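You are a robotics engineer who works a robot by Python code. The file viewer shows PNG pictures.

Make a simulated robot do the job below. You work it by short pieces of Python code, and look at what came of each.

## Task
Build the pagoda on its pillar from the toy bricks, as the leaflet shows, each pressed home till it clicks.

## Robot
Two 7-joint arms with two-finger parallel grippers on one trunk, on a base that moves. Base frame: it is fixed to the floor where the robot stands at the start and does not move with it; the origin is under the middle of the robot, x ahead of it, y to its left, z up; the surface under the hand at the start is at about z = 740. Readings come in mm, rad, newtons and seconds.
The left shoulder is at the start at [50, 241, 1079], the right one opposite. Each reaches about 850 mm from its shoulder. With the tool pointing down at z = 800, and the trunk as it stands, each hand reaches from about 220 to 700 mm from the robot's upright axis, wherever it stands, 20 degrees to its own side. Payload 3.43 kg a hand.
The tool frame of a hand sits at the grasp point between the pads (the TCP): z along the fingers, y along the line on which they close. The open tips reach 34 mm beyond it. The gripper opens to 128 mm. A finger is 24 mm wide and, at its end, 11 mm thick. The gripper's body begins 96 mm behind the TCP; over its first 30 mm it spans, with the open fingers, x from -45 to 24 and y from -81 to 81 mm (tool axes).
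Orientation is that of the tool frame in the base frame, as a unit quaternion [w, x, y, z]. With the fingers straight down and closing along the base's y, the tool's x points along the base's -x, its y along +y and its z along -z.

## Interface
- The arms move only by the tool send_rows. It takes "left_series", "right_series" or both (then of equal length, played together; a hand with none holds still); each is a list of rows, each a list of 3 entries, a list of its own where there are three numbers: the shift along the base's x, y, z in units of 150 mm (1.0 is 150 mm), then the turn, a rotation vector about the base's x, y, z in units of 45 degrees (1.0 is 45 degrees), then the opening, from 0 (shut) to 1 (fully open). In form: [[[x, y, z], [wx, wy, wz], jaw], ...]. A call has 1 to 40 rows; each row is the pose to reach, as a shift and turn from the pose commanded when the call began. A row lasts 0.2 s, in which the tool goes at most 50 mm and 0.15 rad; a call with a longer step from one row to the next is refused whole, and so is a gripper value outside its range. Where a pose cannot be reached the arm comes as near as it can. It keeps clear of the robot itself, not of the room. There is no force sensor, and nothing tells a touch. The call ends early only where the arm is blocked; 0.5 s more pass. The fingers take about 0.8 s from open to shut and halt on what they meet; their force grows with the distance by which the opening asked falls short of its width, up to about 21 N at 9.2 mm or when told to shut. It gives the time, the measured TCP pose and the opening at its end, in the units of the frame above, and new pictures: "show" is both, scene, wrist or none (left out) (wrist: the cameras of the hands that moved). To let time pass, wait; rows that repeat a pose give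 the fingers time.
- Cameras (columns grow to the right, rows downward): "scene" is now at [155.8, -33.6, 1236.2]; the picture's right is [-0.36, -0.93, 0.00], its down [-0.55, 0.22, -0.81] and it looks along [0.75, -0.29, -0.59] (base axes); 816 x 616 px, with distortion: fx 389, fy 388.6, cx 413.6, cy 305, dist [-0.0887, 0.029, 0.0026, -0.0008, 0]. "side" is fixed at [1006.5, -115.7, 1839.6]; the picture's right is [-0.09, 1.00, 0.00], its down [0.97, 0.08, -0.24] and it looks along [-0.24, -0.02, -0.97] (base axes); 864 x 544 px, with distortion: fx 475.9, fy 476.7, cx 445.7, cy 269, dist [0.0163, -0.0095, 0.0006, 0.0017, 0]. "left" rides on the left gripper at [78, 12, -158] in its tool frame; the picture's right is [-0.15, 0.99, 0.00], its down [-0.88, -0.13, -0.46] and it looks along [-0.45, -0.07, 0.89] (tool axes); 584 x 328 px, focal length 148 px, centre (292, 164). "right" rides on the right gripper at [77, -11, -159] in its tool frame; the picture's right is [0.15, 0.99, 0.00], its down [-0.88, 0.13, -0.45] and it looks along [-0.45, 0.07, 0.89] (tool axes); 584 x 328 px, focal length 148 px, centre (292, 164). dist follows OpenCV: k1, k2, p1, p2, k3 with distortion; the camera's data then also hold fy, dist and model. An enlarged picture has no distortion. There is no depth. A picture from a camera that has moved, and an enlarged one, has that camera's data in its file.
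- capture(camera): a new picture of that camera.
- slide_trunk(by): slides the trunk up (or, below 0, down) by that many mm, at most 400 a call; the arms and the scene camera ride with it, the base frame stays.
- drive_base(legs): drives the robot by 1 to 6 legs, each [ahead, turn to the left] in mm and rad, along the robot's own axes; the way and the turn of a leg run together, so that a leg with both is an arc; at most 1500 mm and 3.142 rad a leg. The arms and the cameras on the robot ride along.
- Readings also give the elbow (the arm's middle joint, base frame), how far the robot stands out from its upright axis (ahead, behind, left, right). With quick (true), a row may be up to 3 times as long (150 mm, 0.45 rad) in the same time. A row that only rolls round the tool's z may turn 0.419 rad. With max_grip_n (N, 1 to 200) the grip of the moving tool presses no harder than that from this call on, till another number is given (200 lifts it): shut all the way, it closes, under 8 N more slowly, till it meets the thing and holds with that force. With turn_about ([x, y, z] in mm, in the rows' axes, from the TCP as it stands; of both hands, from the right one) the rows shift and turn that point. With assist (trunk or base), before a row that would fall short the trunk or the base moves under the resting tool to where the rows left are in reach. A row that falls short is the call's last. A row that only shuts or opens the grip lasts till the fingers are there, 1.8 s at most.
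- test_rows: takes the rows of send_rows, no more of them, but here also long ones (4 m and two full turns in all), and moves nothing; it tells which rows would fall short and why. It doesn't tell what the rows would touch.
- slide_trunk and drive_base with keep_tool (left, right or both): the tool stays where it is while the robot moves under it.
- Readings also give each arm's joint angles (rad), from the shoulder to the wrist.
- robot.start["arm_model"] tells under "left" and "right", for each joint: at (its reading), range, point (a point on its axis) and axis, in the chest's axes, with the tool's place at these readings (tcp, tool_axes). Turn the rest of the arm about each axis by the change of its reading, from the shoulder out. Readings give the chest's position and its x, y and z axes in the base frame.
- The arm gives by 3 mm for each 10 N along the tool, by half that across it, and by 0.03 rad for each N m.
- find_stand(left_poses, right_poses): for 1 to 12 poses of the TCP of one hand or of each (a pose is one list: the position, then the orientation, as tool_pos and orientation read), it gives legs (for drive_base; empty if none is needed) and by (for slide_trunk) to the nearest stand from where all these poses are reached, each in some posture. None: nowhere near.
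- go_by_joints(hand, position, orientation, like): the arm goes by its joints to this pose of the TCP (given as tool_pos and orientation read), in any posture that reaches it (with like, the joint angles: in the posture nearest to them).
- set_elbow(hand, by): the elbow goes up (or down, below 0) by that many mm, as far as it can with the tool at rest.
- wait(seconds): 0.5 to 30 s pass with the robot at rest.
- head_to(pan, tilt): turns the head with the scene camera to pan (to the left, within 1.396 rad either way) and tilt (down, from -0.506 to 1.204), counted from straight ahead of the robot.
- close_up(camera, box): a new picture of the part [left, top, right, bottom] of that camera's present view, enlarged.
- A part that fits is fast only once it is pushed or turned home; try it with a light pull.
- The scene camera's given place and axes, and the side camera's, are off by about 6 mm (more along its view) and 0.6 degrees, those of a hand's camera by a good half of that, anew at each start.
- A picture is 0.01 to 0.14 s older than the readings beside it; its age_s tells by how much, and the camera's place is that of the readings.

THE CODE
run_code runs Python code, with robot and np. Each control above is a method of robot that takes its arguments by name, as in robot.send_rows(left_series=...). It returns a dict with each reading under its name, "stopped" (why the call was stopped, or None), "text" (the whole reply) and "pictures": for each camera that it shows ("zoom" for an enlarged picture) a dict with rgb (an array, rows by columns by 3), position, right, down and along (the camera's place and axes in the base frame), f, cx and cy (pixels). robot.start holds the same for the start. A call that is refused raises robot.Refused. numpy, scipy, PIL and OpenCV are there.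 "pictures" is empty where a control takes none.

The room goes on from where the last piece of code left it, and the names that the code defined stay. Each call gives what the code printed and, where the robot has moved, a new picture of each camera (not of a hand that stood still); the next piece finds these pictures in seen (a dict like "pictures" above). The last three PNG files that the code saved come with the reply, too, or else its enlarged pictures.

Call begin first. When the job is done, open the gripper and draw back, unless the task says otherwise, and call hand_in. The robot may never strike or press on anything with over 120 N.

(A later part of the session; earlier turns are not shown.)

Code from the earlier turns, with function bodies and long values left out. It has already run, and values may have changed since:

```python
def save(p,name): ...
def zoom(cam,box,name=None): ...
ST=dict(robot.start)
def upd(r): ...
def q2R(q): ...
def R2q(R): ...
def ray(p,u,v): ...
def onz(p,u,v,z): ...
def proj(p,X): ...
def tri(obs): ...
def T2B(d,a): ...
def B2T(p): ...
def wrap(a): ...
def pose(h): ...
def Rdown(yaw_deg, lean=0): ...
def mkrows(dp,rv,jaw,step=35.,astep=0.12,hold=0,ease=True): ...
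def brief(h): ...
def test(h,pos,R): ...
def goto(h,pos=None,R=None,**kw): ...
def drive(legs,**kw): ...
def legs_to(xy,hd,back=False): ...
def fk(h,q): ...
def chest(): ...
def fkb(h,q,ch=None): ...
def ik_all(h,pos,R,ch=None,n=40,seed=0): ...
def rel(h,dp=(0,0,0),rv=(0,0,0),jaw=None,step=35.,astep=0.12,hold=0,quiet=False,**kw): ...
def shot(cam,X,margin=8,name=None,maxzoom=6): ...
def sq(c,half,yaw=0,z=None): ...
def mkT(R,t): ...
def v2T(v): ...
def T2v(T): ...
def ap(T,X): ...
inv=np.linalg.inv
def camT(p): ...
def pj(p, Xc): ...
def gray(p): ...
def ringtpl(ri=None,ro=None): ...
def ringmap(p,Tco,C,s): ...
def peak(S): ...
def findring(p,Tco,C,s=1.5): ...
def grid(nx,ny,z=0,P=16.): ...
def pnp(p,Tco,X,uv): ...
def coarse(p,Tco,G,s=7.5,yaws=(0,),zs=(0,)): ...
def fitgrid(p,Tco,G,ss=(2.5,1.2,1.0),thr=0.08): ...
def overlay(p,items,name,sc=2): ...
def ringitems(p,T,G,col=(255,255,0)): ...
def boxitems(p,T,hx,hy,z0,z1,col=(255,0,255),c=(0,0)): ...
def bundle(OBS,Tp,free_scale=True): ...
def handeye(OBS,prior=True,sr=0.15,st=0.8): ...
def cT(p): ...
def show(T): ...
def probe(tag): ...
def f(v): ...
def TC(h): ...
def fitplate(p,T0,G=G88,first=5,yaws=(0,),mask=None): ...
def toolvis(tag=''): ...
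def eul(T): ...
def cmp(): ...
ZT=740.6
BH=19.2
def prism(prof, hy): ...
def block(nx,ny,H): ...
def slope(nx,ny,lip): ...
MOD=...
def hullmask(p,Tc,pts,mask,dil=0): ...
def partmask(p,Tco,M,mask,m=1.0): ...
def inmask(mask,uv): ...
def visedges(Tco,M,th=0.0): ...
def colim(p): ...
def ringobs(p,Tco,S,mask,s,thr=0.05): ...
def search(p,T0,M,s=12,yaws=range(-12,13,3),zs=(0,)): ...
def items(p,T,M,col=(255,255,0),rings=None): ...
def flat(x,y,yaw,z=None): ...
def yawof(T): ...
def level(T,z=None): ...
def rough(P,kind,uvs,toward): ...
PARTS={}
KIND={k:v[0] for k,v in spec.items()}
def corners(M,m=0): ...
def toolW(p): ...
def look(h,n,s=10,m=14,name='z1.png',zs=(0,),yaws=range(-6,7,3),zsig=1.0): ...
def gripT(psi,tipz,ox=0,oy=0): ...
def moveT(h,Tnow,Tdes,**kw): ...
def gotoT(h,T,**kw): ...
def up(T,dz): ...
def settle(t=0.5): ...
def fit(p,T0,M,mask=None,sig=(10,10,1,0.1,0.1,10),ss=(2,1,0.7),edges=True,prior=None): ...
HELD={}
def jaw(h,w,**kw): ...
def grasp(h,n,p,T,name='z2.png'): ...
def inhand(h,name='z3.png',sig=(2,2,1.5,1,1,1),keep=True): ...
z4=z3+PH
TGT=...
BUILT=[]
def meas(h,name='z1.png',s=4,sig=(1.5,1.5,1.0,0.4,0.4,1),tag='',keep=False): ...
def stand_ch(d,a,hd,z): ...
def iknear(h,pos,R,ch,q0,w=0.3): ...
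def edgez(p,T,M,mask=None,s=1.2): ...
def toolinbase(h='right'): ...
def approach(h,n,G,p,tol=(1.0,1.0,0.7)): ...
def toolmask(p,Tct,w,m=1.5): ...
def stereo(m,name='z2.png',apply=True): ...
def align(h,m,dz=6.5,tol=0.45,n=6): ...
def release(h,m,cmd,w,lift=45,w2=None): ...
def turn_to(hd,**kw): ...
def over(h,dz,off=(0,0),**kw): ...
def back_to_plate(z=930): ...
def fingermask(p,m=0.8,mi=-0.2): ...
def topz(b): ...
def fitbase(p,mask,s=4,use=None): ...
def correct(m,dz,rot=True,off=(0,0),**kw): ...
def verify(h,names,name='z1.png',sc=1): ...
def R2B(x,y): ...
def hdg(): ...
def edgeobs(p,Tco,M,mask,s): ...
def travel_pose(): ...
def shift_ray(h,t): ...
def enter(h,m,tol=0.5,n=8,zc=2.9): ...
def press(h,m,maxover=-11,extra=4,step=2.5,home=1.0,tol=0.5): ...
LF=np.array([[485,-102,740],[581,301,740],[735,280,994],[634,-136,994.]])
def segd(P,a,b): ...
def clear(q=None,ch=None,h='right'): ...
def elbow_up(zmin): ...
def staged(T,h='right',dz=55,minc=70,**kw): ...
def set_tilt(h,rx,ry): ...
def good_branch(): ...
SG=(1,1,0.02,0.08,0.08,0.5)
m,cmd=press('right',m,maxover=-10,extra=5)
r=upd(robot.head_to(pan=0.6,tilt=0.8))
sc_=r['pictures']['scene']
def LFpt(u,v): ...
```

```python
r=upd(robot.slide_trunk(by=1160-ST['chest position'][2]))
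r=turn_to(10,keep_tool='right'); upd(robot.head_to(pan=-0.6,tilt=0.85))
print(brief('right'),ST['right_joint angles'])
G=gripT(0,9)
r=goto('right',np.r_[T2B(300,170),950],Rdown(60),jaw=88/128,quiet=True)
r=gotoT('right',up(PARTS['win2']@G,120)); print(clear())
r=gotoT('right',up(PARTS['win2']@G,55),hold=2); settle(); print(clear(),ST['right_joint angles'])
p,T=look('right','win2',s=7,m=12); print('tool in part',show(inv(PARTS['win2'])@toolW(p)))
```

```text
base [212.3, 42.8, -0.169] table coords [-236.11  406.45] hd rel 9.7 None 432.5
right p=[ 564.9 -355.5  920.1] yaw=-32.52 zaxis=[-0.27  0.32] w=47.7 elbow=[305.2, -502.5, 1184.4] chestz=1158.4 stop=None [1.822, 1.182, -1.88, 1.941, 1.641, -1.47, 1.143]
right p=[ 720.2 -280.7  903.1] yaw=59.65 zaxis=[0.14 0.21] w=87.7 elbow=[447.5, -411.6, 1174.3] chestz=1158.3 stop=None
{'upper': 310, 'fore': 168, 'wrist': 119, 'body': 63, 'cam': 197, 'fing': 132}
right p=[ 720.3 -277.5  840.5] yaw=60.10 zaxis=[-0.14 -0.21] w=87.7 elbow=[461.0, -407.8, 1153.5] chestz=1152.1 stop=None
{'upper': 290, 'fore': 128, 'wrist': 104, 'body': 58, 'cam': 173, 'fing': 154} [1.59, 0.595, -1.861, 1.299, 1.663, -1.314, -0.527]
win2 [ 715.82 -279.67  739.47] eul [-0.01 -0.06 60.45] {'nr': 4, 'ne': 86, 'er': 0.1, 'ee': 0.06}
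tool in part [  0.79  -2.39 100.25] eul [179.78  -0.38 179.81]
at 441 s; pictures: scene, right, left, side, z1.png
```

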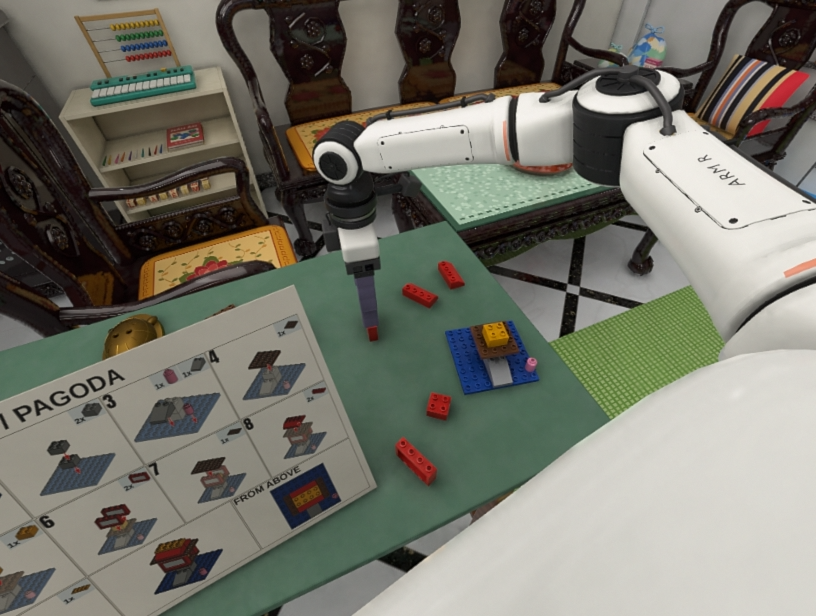

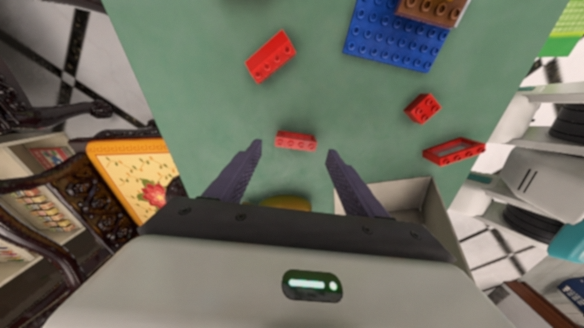

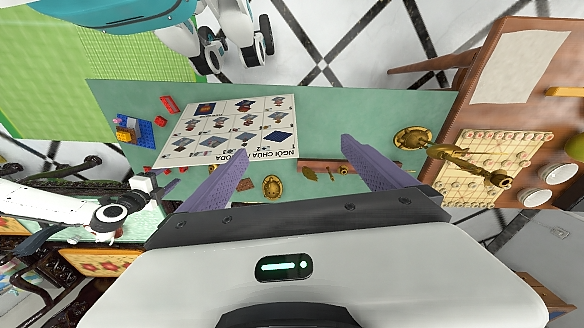

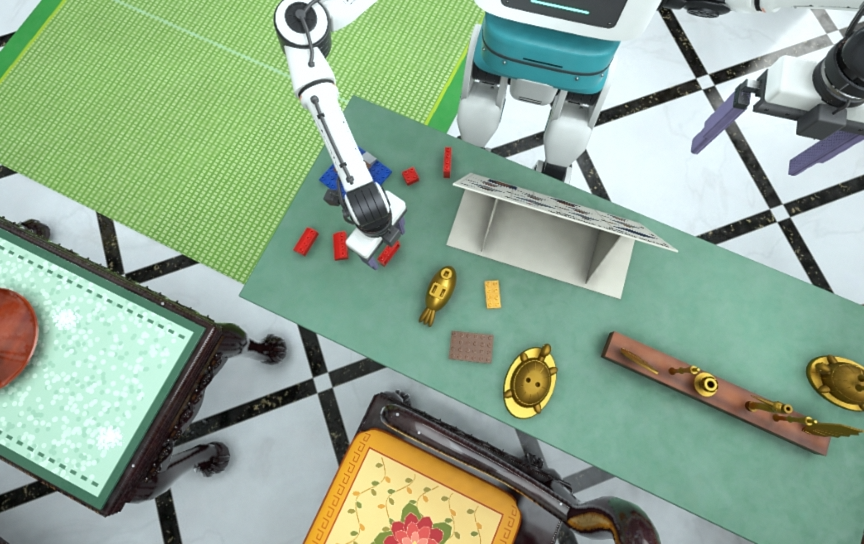

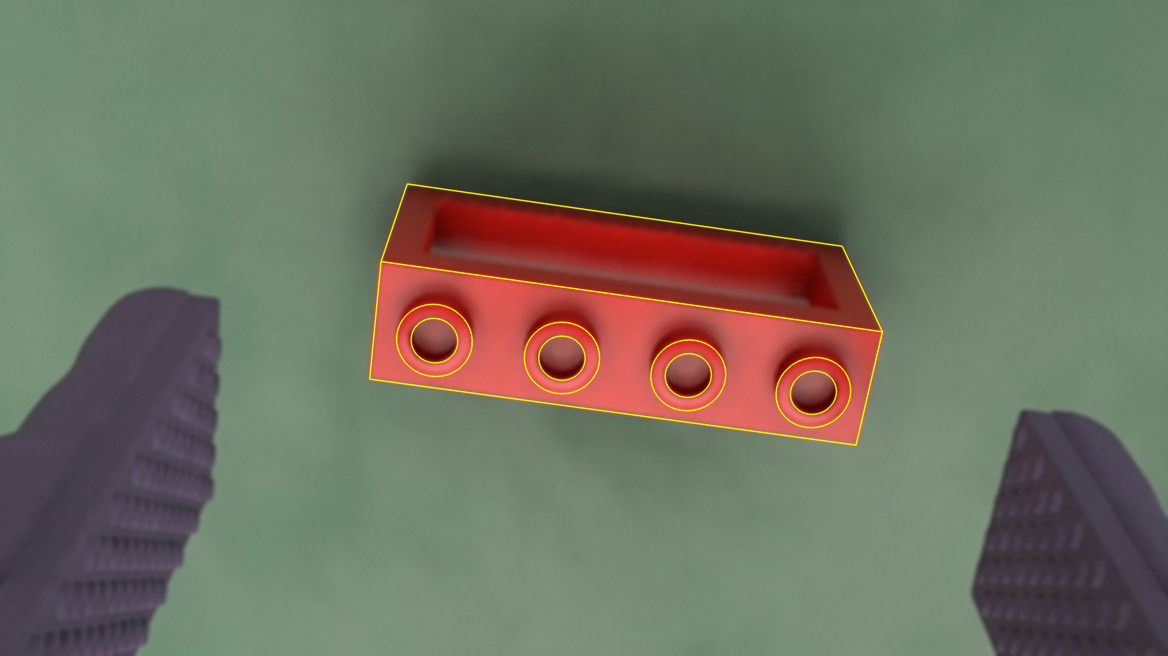

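```python
def grasp(h,n,p,T,name='z2.png'):
    M=MOD[KIND[n]]
    jaw(h,0); settle()
    q=shot(h,ap(PARTS[n],corners(M,10)),margin=1)
    T0=inv(cT(q))@level(PARTS[n]); T0[:3,3]=T[:3,3]
    T1=search(q,T0,M,s=3,yaws=(-1,0,1))
    T1,info,_=fit(q,T1,M,sig=(3,3,0.3,0.05,0.05,3))
    HELD[h]=dict(n=n,T=T1)
    print('in tool',show(TC(h)@T1),info,'w',ST[h+'_width']); overlay(q,items(q,T1,M),name,sc=1)
p,T=approach('right','win2',G,p,tol=(1.0,1.0,1.2))
grasp('right','win2',p,T)
rel('right',[0,0,20],step=10); rel('right',[0,0,140],step=25); settle()
q,T1=inhand('right',sig=(1,1,0.3,0.05,0.05,0.5))
```

```text
win2 [ 717.11 -280.29  740.73] eul [-0.04 -0.06 60.4 ] {'nr': 4, 'ne': 100, 'er': 0.1, 'ee': 0.04}
  grip err (tool axes) [  2.21  -0.48 -12.07] eul [-0.03 -0.09  0.22]
win2 [ 716.07 -277.87  741.29] eul [ 0.01 -0.09 60.29] {'nr': 4, 'ne': 100, 'er': 0.12, 'ee': 0.04}
  grip err (tool axes) [ 0.91 -0.41 -0.34] eul [-0.13 -0.14  0.19]
width 62.9 None
in tool [-1.14  0.4  43.52] eul [-179.67   -0.14  179.91] {'nr': 3, 'ne': 63, 'er': 0.07, 'ee': 0.05} w 62.9
right p=[ 716.4 -277.4  802.1] yaw=60.41 zaxis=[0.26 0.02] w=62.9 elbow=[461.7, -404.4, 1136.4] chestz=1158.5 stop=None
right p=[ 718.9 -276.2  940.2] yaw=60.26 zaxis=[0.26 0.02] w=62.9 elbow=[449.0, -413.6, 1193.2] chestz=1162.6 stop=None
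in tool [-1.36  0.41 43.83] eul [-179.68   -0.11  179.97] {'nr': 3, 'ne': 64, 'er': 0.07, 'ee': 0.05} w 62.9
at 449 s; pictures: scene, right, side, z1.png, z2.png, z3.png
```

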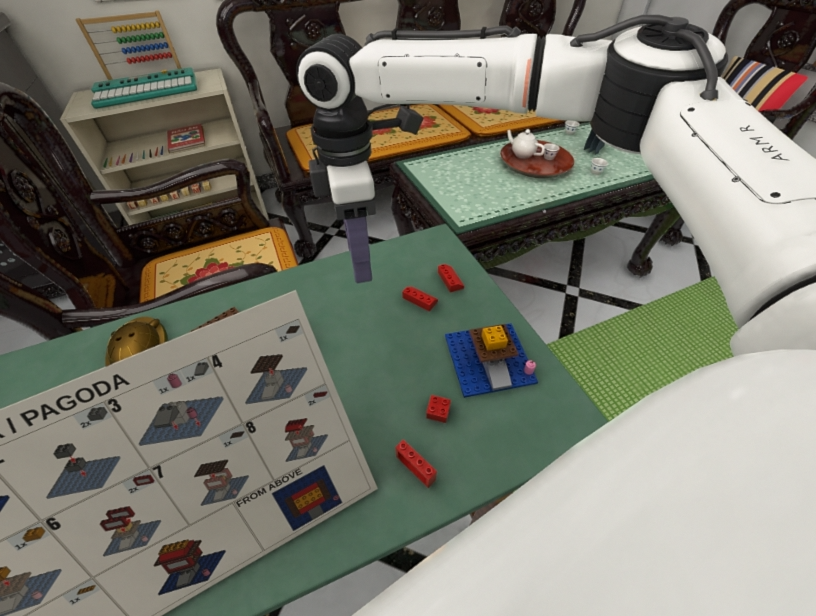

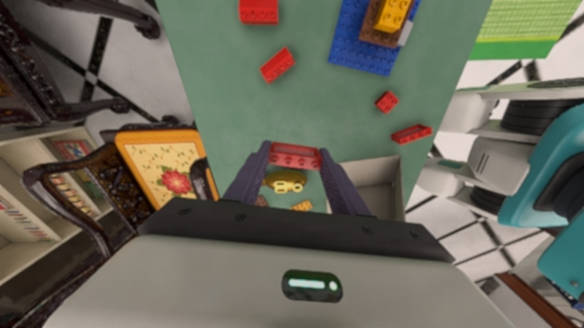

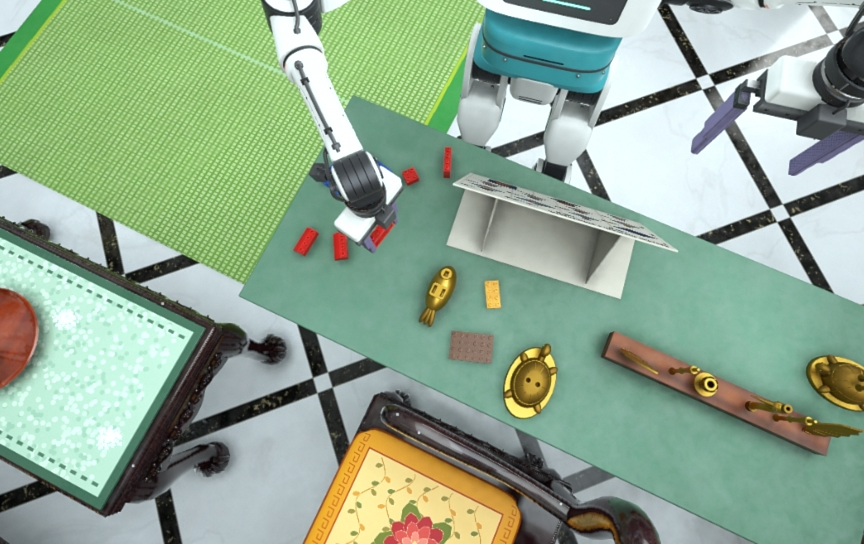

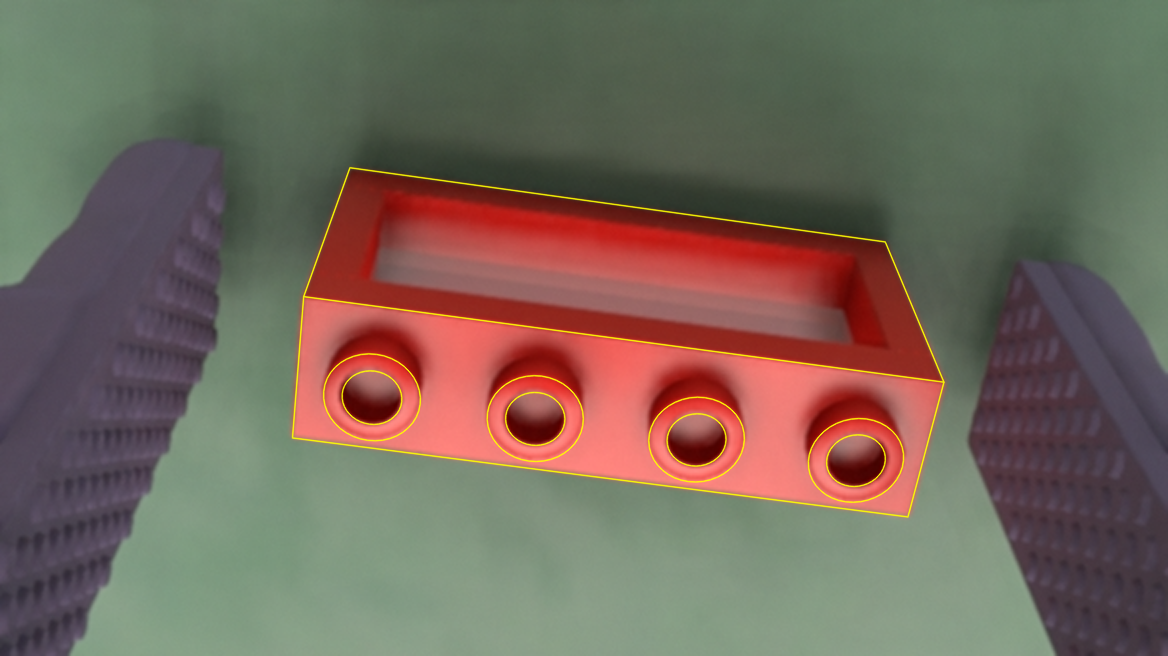

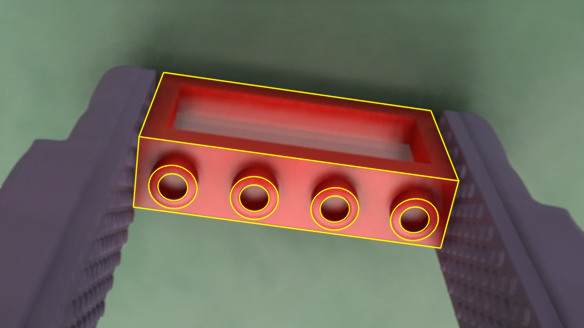

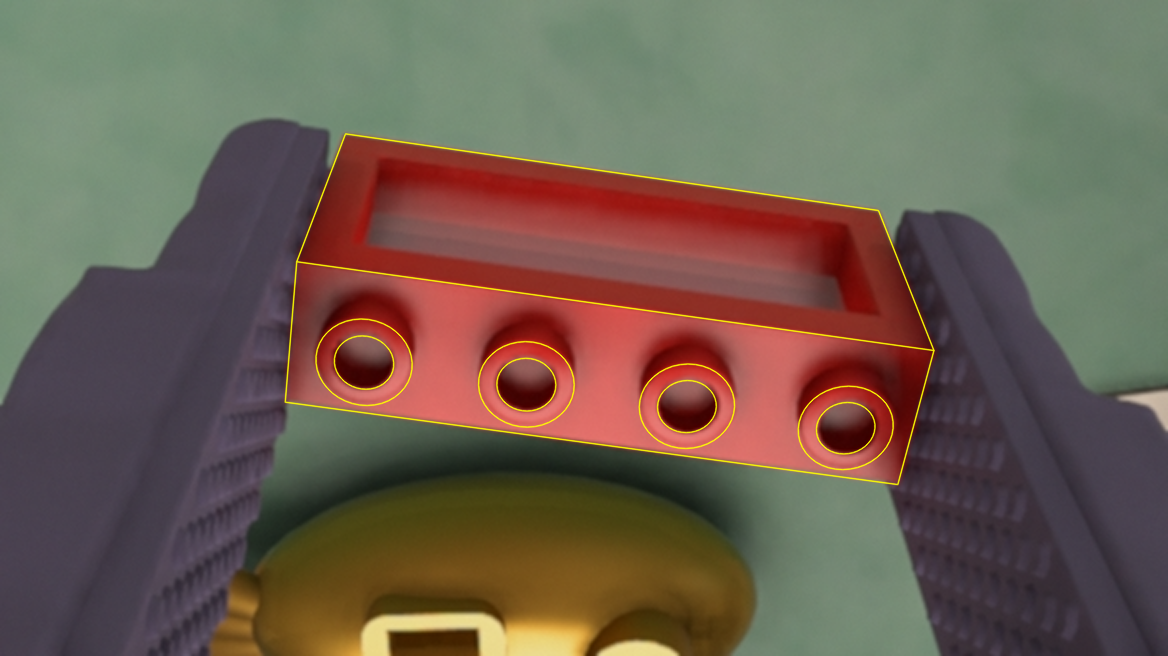

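```python
TGT['win2']=flat(24,0,0,z4); TGT['win1']=flat(-24,0,0,z4)
def frontmask(p,Tp_,n,mask):
    for b in BUILT:
        if topz(b)>TGT[n][2,3]+1 and TGT[b][0,3]<TGT[n][0,3]-1: partmask(p,Tp_@TGT[b],MOD[KIND[b]],mask,1.5)
    return mask
def meas(h,name='z1.png',s=4,sig=None,tag='',keep=False):
    n=HELD[h]['n']; M=MOD[KIND[n]]; P,R=pose(h); sig=sig or SG
    pts=np.vstack([ap(mkT(R,P)@TC(h)@HELD[h]['T'],corners(M,2)),ap(PARTS['base'],corners(MOD['base'],0))])
    p=shot(h,pts,margin=1)
    Tp_,ip,RX=fitbase(p,partmask(p,HELD[h]['T'],M,fingermask(p,mi=1.2),1.5),s)
    Tb,ib,_=fit(p,HELD[h]['T'],M,mask=frontmask(p,Tp_,n,fingermask(p)),sig=sig,ss=(1.6,0.8))
    if keep: HELD[h]['T']=Tb
    PARTS['base']=cT(p)@Tp_
    E=inv(TGT[n])@inv(Tp_)@Tb
    print(tag,'ERR',E[:3,3],'deg',eul(E),'| slip',(TC(h)@Tb)[:3,3]-(TC(h)@HELD[h]['T'])[:3,3],'| base',PARTS['base'][:3,3],round(yawof(PARTS['base']),2),'tcpz',p['tcp'][0][2],'w',p['width'],list(ib.values()),list(ip.values()))
    if name: overlay(p,items(p,Tb,M)+items(p,Tp_,MOD['base'],(0,255,255),rings=RX),name)
    return dict(p=p,Tb=Tb,Tp=Tp_,E=E,n=n,h=h)
def stereo(m,name='z2.png',apply=True):
    n=m['n']; h=m['h']; M=MOD[KIND[n]]
    Pb=inv(m['Tp'])@m['Tb']; Pt=inv(m['Tp'])@inv(TC(h)); c1=inv(m['Tp'])[:3,3]
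    p=shot('scene',np.vstack([ap(PARTS['base'],corners(MOD['base'])),ap(PARTS['base']@Pb,corners(M))]),margin=1)
    T0=inv(cT(p))@PARTS['base']; w=m['p']['width']
    Tp_,ip,RX=fitbase(p,partmask(p,T0@Pb,M,toolmask(p,T0@Pt,w,4),3),6)
    mask=frontmask(p,Tp_,n,toolmask(p,Tp_@Pt,w,0.8))
    Mt=dict(M,E=[e for e in M['E'] if max(e[0][2],e[1][2])>0.1])
    T,info,_=fit(p,Tp_@Pb,Mt,mask=mask,sig=(1,1,1,0.1,0.1,0.2),ss=(1.6,0.8))
    ctr=np.array([M['S'][:,0].mean(),0,M['H']])
    P1=ap(Pb,ctr); P2=ap(inv(Tp_)@T,ctr); r1=P1-c1; r1/=np.linalg.norm(r1); r2=P2-inv(Tp_)[:3,3]; r2/=np.linalg.norm(r2)
    (t,s_),*_=np.linalg.lstsq(np.stack([r1,-r2],1),P2-P1,rcond=None); miss=np.linalg.norm(P1+t*r1-P2-s_*r2)
    Pn=v2T(np.r_[t*r1,0,0,0])@Pb; E=inv(TGT[n])@Pn
    print('stereo: along ray',round(t,2),'miss',round(miss,2),'angle',np.degrees(np.arccos(r1@r2)).round(),'ERR',E[:3,3],info,ip)
    if name: overlay(p,items(p,Tp_@Pn,M),name,sc=1)
    if apply and abs(t)<2.5 and miss<0.6:
        m['Tb']=m['Tp']@Pn; m['E']=E; HELD[h]['T']=m['Tb']
    return m
goto('right',np.r_[T2B(290,130),945],Rdown(-32.3),quiet=True)
over('right',60,off=(7,0)); over('right',34,off=(7,0),hold=2); settle()
m=meas('right',s=7); m=stereo(m)
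```

```text
right p=[ 549.3 -402.3  895.8] yaw=-32.52 zaxis=[-0.17 -0.19] w=62.9 elbow=[273.3, -511.1, 1169.9] chestz=1156.7 stop=None
right p=[ 550.1 -405.4  870.3] yaw=-32.05 zaxis=[-0.32 -0.27] w=62.9 elbow=[276.9, -510.8, 1169.6] chestz=1160.8 stop=None
 ERR [ 7.25 -2.32 34.58] deg [-0.19  0.03  0.05] | slip [ 0.18 -0.04  0.  ] | base [ 524.66 -388.    741.6 ] -32.45 tcpz 870.3 w 62.9 [3, 58, 0.1, 0.21] [35, 182, 0.1, 0.17]
stereo: along ray -1.42 miss 0.08 angle 28.0 ERR [ 6.63 -2.42 35.85] {'nr': 2, 'ne': 29, 'er': 0.04, 'ee': 0.1} {'nr': 31, 'ne': 296, 'er': 0.05, 'ee': 0.07}
at 455 s; pictures: scene, right, side, z1.png, z2.png
```

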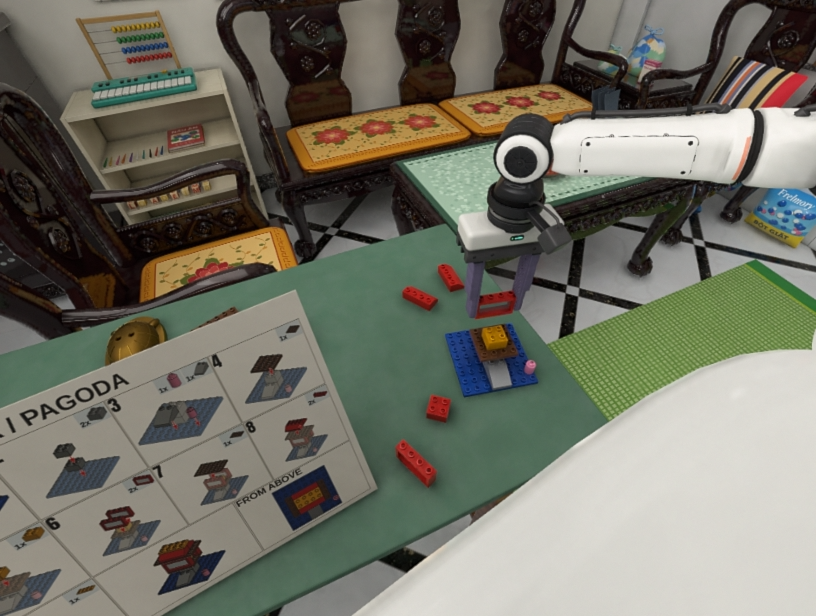

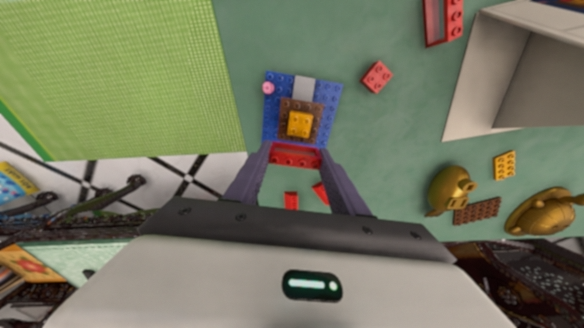

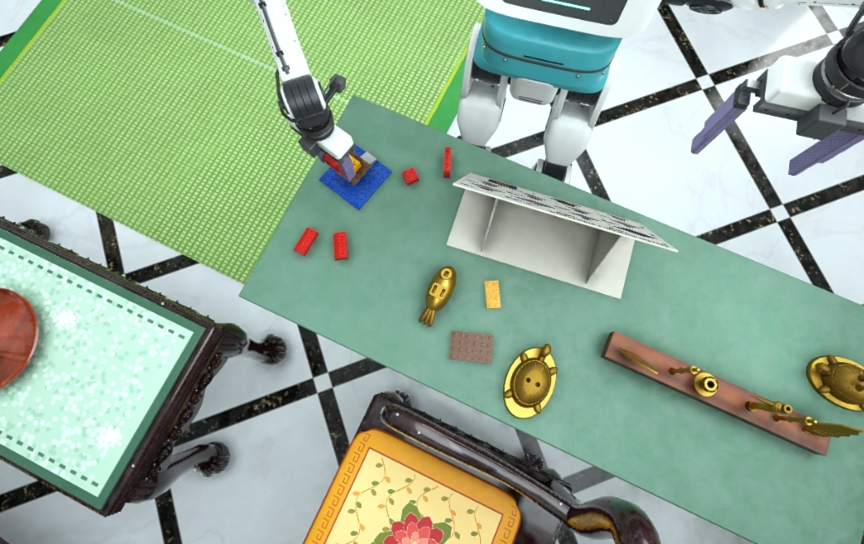

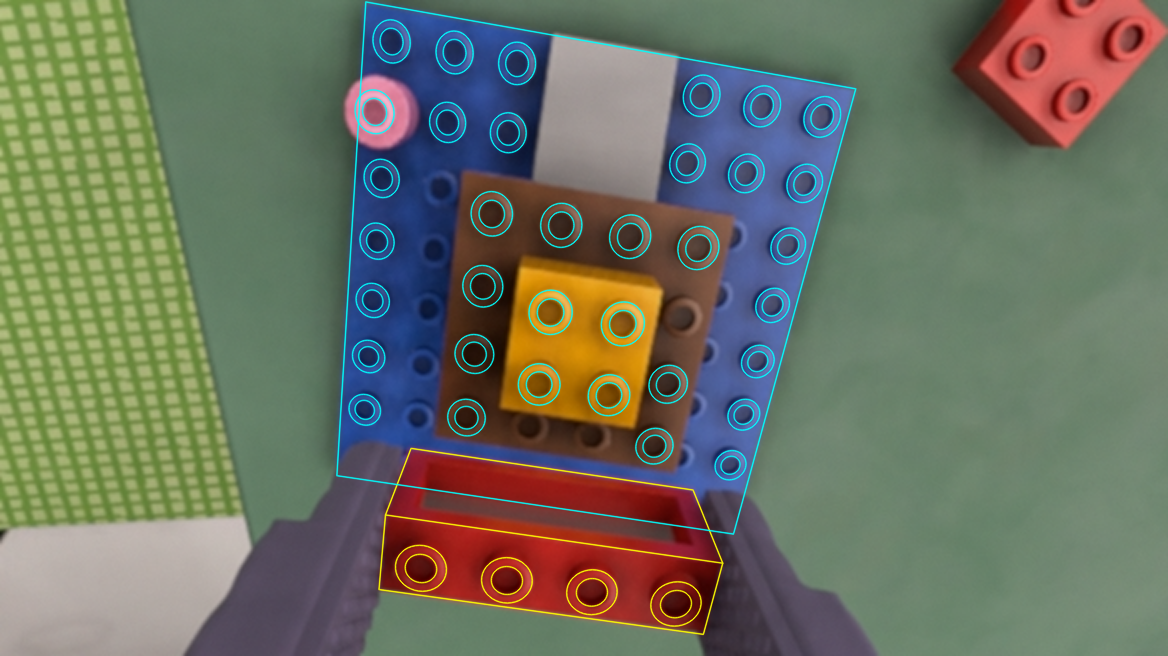

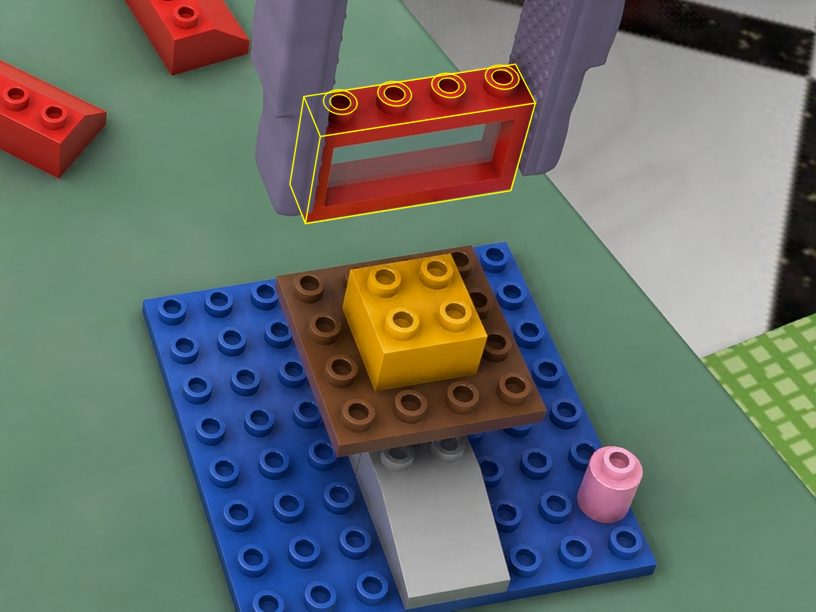

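```python
correct(m,26,off=(4,0)); m=meas('right',name=None)
correct(m,10,off=(2.5,0)); m=meas('right',name=None); m=stereo(m,name=None)
m=align('right',m)
m,cmd=press('right',m,maxover=-7,extra=2,step=1.6)
print(cmd)
h1=shot('scene',np.vstack([ap(PARTS['base'],corners(MOD['base'])),ap(PARTS['base']@TGT['win2'],corners(MOD['win']))]),name='z2.png')
```

```text
ERR [ 4.04  0.44 26.19] deg [-0.17 -0.03  0.14] | slip [0.01 0.09 0.  ] | base [ 524.18 -387.88  741.95] -32.41 tcpz 860.2 w 62.9 [3, 58, 0.08, 0.13] [32, 210, 0.1, 0.14]
 ERR [ 1.85 -1.24  9.25] deg [ 0.26 -0.03 -0.19] | slip [0.09 0.1  0.  ] | base [ 525.73 -385.94  741.9 ] -32.26 tcpz 843.9 w 62.9 [3, 41, 0.09, 0.09] [28, 191, 0.1, 0.14]
stereo: along ray -0.28 miss 0.17 angle 26.0 ERR [ 1.73 -1.26  9.5 ] {'nr': 2, 'ne': 29, 'er': 0.02, 'ee': 0.05} {'nr': 30, 'ne': 290, 'er': 0.04, 'ee': 0.07}
 ERR [0.05 0.1  6.53] deg [ 0.27 -0.1  -0.2 ] | slip [-0.09 -0.01  0.  ] | base [ 523.95 -387.02  741.31] -32.28 tcpz 840.3 w 62.9 [3, 43, 0.09, 0.11] [28, 196, 0.1, 0.15]
entry ERR [-0.12  0.15  3.99] deg [ 0.28 -0.12  0.02] | slip [-0.1  0.   0. ] | base [ 525.13 -387.21  742.08] -32.52 tcpz 838.5 w 62.9 [3, 40, 0.07, 0.1] [27, 191, 0.1, 0.13]
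cmd 1.3 ERR [-0.11  0.18  3.48] deg [ 0.29 -0.15  0.07] | slip [-0.05  0.06  0.  ] | base [ 525.14 -387.53  741.6 ] -32.55 tcpz 838.0 w 62.9 [3, 40, 0.08, 0.1] [27, 191, 0.08, 0.14]
cmd -0.3 ERR [-0.06  0.14  3.21] deg [ 0.26 -0.16  0.09] | slip [-0.08  0.02  0.  ] | base [ 525.62 -386.    742.43] -32.53 tcpz 837.7 w 62.9 [3, 39, 0.1, 0.1] [27, 192, 0.08, 0.14]
cmd -1.9 ERR [-0.06  0.2   2.92] deg [ 0.13 -0.37  0.1 ] | slip [-0.06  0.02  0.  ] | base [ 525.56 -386.85  741.41] -32.54 tcpz 837.4 w 62.9 [3, 42, 0.09, 0.1] [27, 194, 0.08, 0.14]
cmd -3.5 ERR [-0.04  0.21  1.39] deg [ 0.21 -0.48  0.14] | slip [-0.06  0.05  0.  ] | base [ 525.12 -386.3   742.86] -32.56 tcpz 835.5 w 62.9 [3, 42, 0.08, 0.1] [27, 191, 0.08, 0.14]
cmd -5.1 ERR [-0.04  0.16  1.33] deg [ 0.18 -0.55  0.1 ] | slip [-0.06 -0.03  0.  ] | base [ 525.22 -386.32  742.95] -32.56 tcpz 835.4 w 62.9 [3, 42, 0.1, 0.1] [26, 186, 0.1, 0.13]
cmd -6.7 ERR [-0.    0.19  0.18] deg [ 0.28 -0.58  0.11] | slip [-0.09 -0.05  0.  ] | base [ 527.07 -385.51  740.4 ] -32.53 tcpz 834.1 w 62.9 [3, 41, 0.09, 0.1] [27, 187, 0.13, 0.16]
cmd -8.7 ERR [0.04 0.24 0.2 ] deg [ 0.3  -0.56  0.15] | slip [-0.07  0.03  0.  ] | base [ 527.02 -385.51  740.32] -32.52 tcpz 834.1 w 62.9 [3, 42, 0.07, 0.1] [27, 187, 0.13, 0.16]
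-8.700000000000001
at 469 s; pictures: scene, right, side, z1.png, z2.png
```

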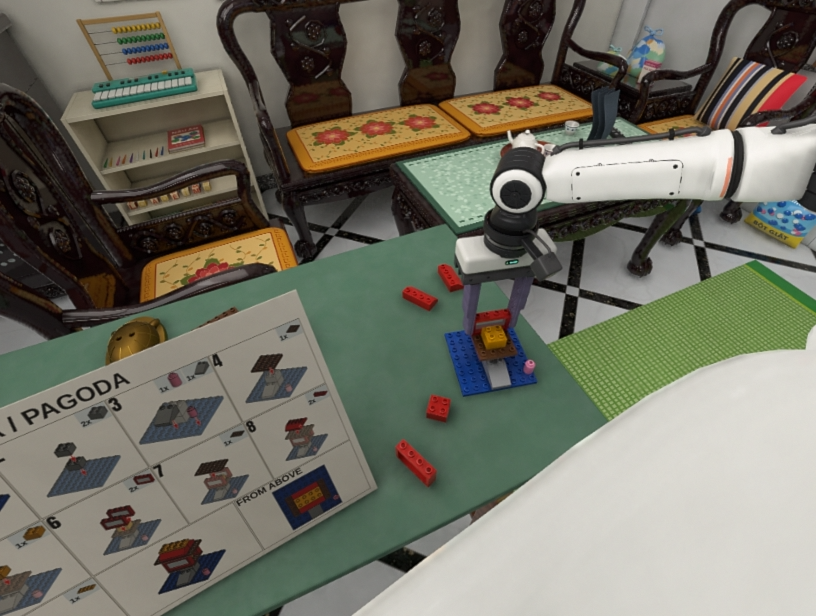

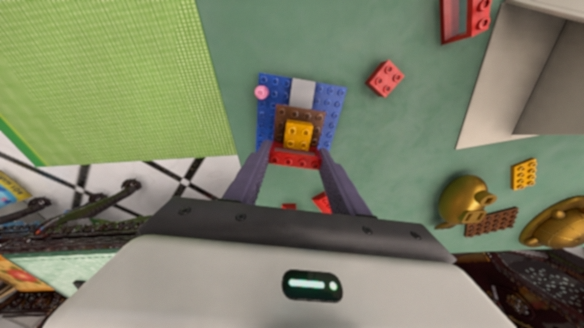

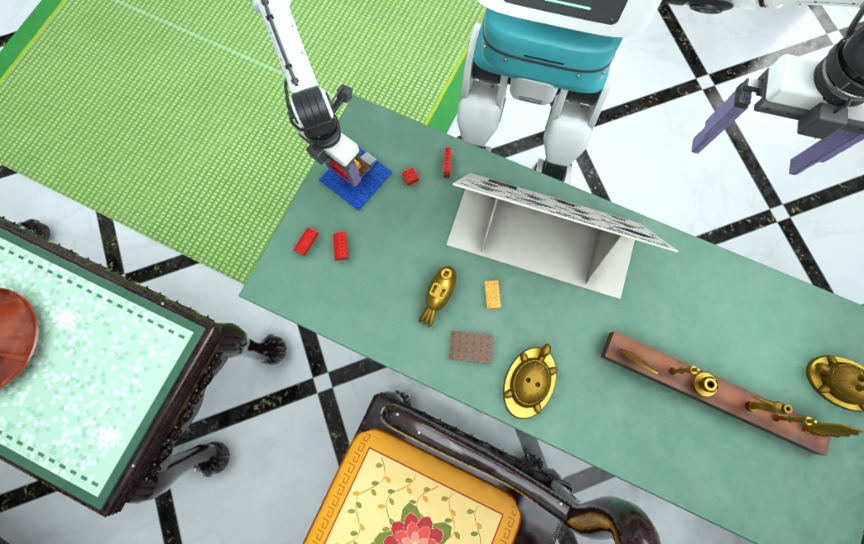

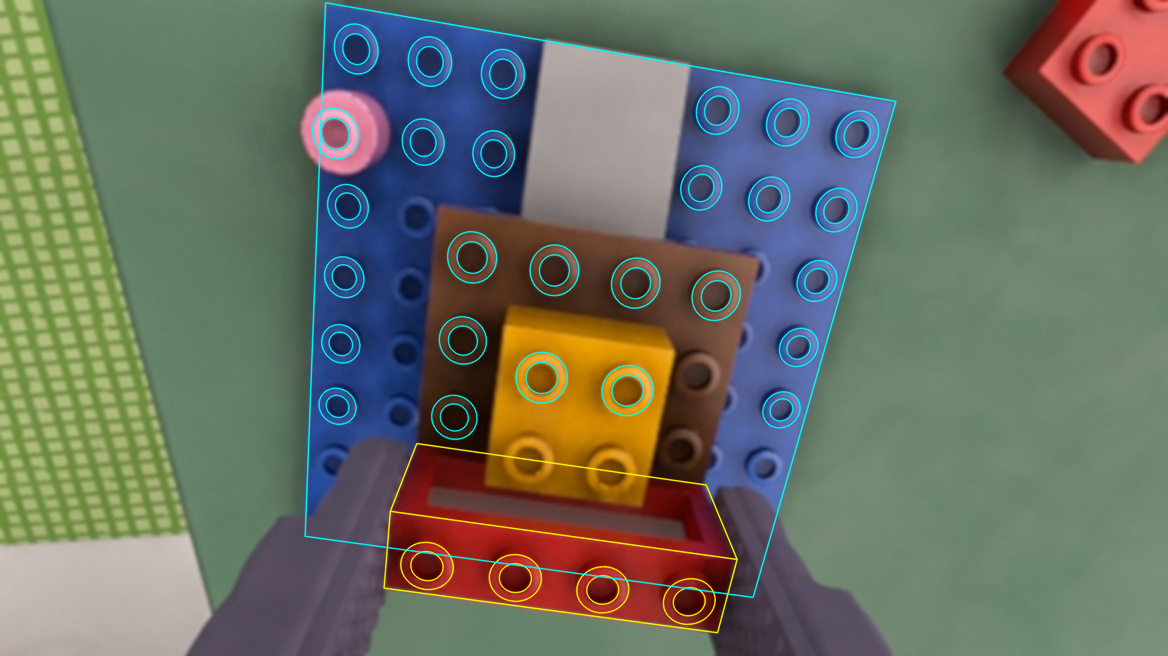

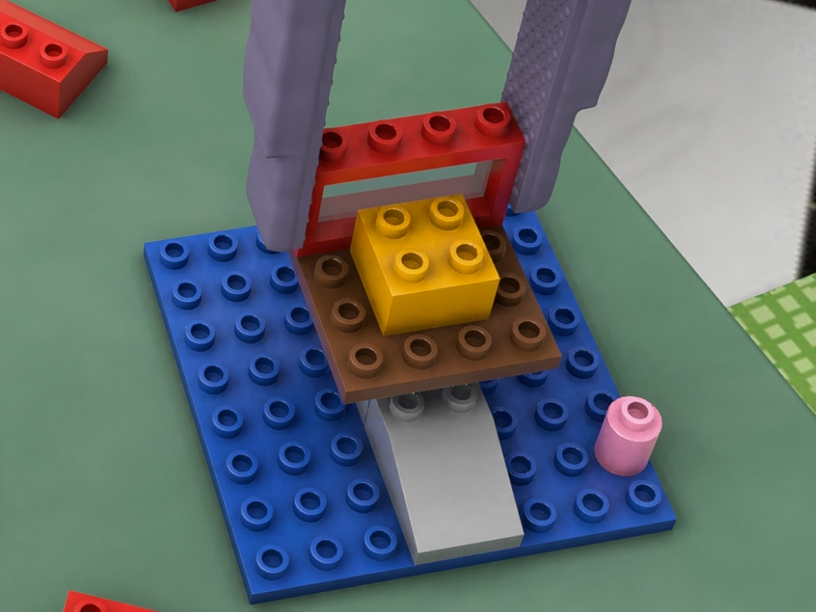

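```python
release('right',m,cmd,80,lift=60)
goto('right',np.r_[T2B(240,170),970],quiet=True); settle()
_=verify('scene',['br44','y22','win2'],'z2.png')
r=turn_to(-10,keep_tool='right'); upd(robot.head_to(pan=-0.4,tilt=0.9))
G=gripT(90,22)
print(yawof(PARTS['win1']@G)-180)
goto('right',np.r_[T2B(110,200),930],Rdown(2),jaw=40/128); print(clear())
r=gotoT('right',up(PARTS['win1']@G,70),hold=2); settle(); print(clear(),ST['right_joint angles'])
p,T=look('right','win1',s=7,m=12); print('tool in part',show(inv(PARTS['win1'])@toolW(p)))
```

```text
width 79.9 None
base [ 526.24 -385.72  740.75] eul [  0.01  -0.02 -32.56] {'nr': 24, 'ne': 114, 'er': 0.03, 'ee': 0.08}
   br44 height over seat 0.95 {'nr': 3, 'ne': 57, 'er': 0.21, 'ee': 0.14} studs [0.8, 0.8, 0.6]
   y22 height over seat 1.09 {'nr': 2, 'ne': 33, 'er': 0.31, 'ee': 0.15} studs [1.0, 1.0]
   win2 height over seat 0.52 {'nr': 4, 'ne': 83, 'er': 0.18, 'ee': 0.06} studs [0.4, 0.4, 0.5, 0.5]
base [210.5, 38.4, -0.513] table coords [-236.35  401.7 ] hd rel -10.0 None 477.9
-357.26690758134794
right p=[ 470.2 -268.5  930.2] yaw=2.18 zaxis=[0. 0.] w=39.8 elbow=[257.0, -474.2, 1203.2] chestz=1158.4 stop=None
{'upper': 445, 'fore': 216, 'wrist': 166, 'body': 129, 'cam': 254, 'fing': 112}
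right p=[ 479.3 -160.   863.8] yaw=2.63 zaxis=[-0.34 -0.12] w=39.8 elbow=[347.8, -422.9, 1175.8] chestz=1157.5 stop=None
{'upper': 376, 'fore': 134, 'wrist': 87, 'body': 75, 'cam': 179, 'fing': 38} [1.641, 0.368, -1.831, 2.051, 1.524, -1.335, 1.121]
win1 [ 478.4 -165.   739.9] eul [  0.1   -0.14 -87.36] {'nr': 4, 'ne': 51, 'er': 0.06, 'ee': 0.06}
tool in part [ -2.77  -0.07 125.24] eul [179.98  -0.36 -90.23]
at 483 s; pictures: scene, right, left, side, z2.png, z1.png
```

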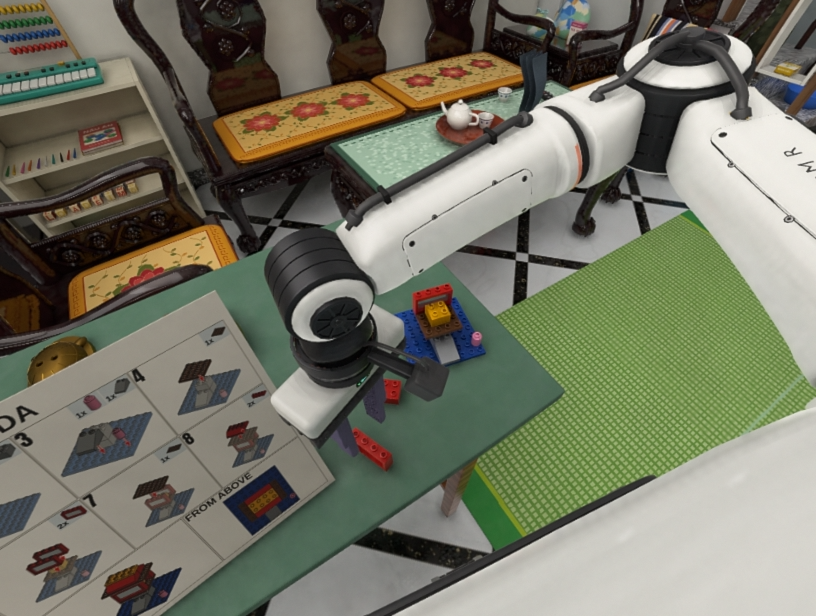

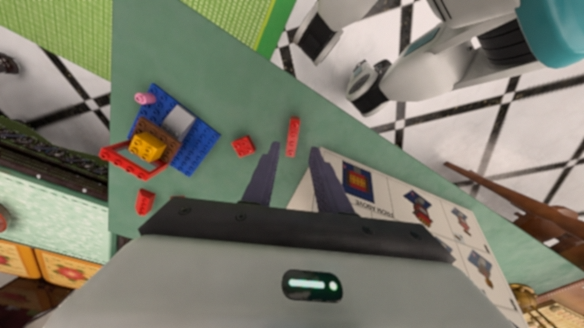

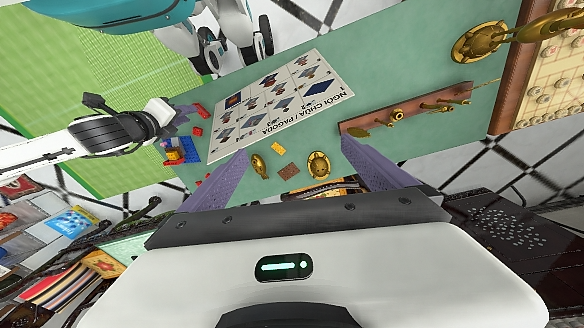

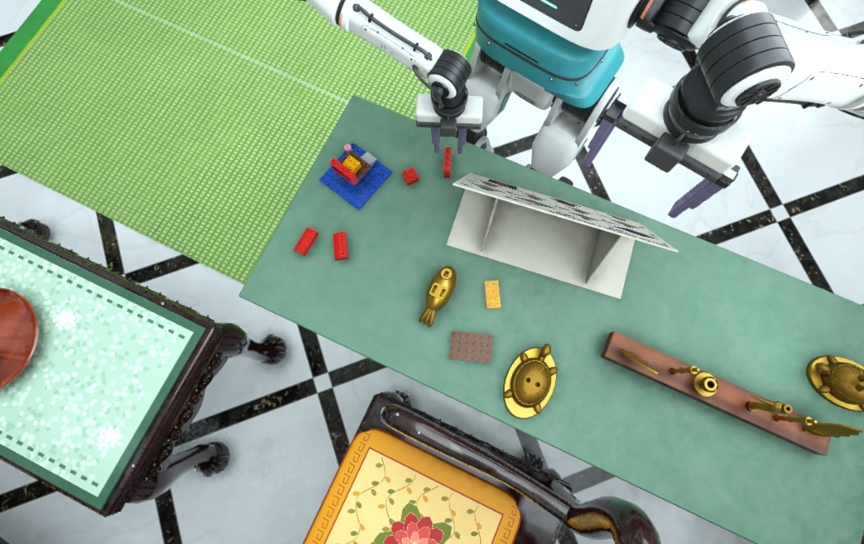

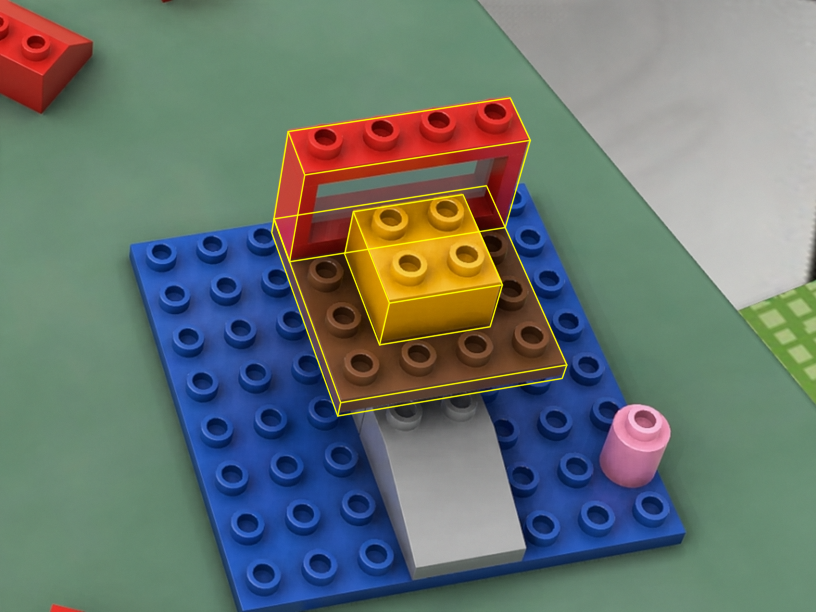

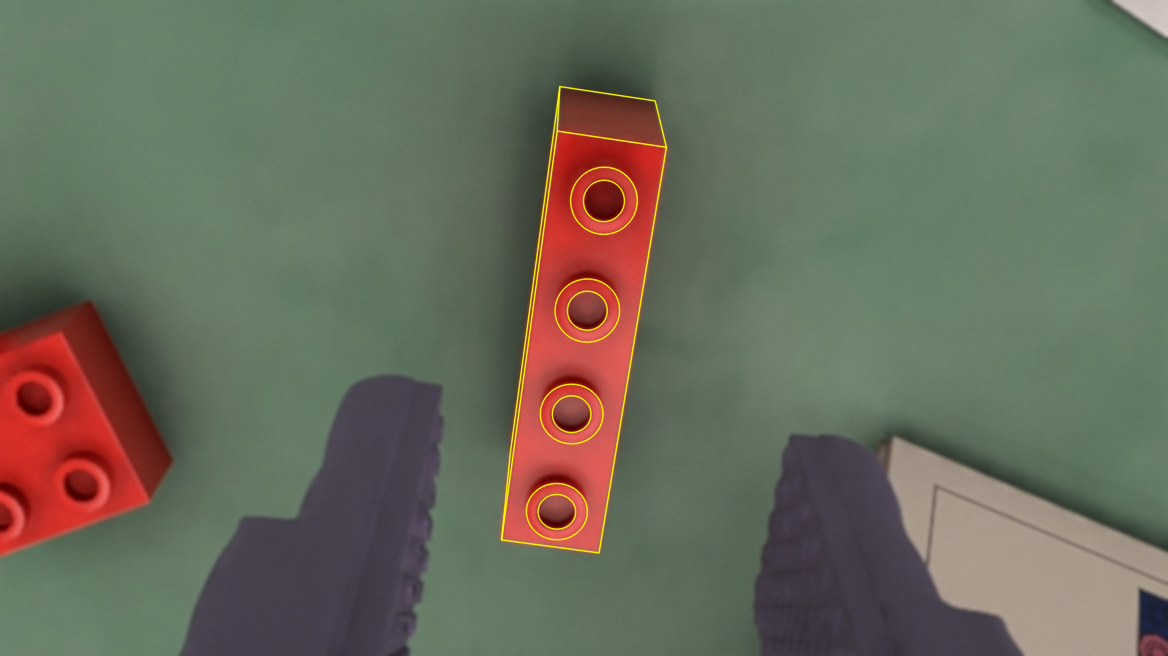

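```python
def toppress(x,y,ztop,depth=13,w=4,psi=0,step=3.3,lift=60):
    # ztop: height of stud tops in the base frame
    h='right'; G=flat(x,y,0,ztop-0.7)@gripT(psi,0)
    gotoT(h,up(level(PARTS['base'],ZT)@G,32),hold=2,jaw=w/128,quiet=True); settle()
    t,p,Tp_=toolinbase(); PARTS['base']=cT(p)@Tp_
    moveT(h,toolW(p),up(PARTS['base']@G,4),hold=2,step=10,quiet=True); settle()
    t,p,Tp_=toolinbase(); e=t[:3,3]-G[:3,3]; print('start',e)
    if np.abs(e[:2]).max()>1.3:
        moveT(h,toolW(p),up(cT(p)@Tp_@G,3),hold=2,quiet=True); settle(); t,p,Tp_=toolinbase(); e=t[:3,3]-G[:3,3]; print('start',e)
    cmd=e[2]; n=int(np.ceil((cmd+depth)/step)); d=(cmd+depth)/n
    for i in range(n):
        r=rel(h,[0,0,-d],hold=2,quiet=True); cmd-=d; settle(); t,p,Tp_=toolinbase(); print(f'cmd {cmd:.1f}',t[:3,3]-G[:3,3],eul(t))
        if r['stopped']: break
    rel(h,[0,0,-cmd+5],quiet=True,step=8); rel(h,[0,0,lift-5],step=20,quiet=True)
goto('right',np.r_[T2B(110,200),930],Rdown(-10),quiet=True)
goto('right',np.r_[T2B(180,110),930],Rdown(-32.5),jaw=4/128,quiet=True)
toppress(-3,0,z4+BH+4.5,depth=13)
goto('right',np.r_[T2B(270,170),970],quiet=True); settle()
_=verify('scene',['br44','y22','win2'],'z2.png')
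```

```text
start [0.46 1.04 3.38]
cmd 0.1 [-0.24  1.23 -0.04] [ 179.91   -0.07 -179.95]
cmd -3.2 [-0.27  1.26 -0.12] [ 179.92   -0.07 -179.96]
cmd -6.4 [-0.29  1.27 -0.12] [ 179.93   -0.19 -179.94]
cmd -9.7 [-0.18  1.42 -0.18] [-179.93   -0.32 -179.95]
cmd -13.0 [-0.26  1.41 -0.22] [-179.96   -0.21 -179.96]
base [ 525.9  -385.72  740.87] eul [  0.01  -0.03 -32.56] {'nr': 26, 'ne': 112, 'er': 0.03, 'ee': 0.05}
   br44 height over seat 0.34 {'nr': 3, 'ne': 57, 'er': 0.18, 'ee': 0.14} studs [0.3, 0.2, 0.0]
   y22 height over seat 0.42 {'nr': 2, 'ne': 33, 'er': 0.26, 'ee': 0.16} studs [0.4, 0.3]
   win2 height over seat -0.02 {'nr': 4, 'ne': 83, 'er': 0.15, 'ee': 0.05} studs [-0.1, -0.1, -0.1, -0.1]
at 500 s; pictures: scene, right, side, z2.png
```

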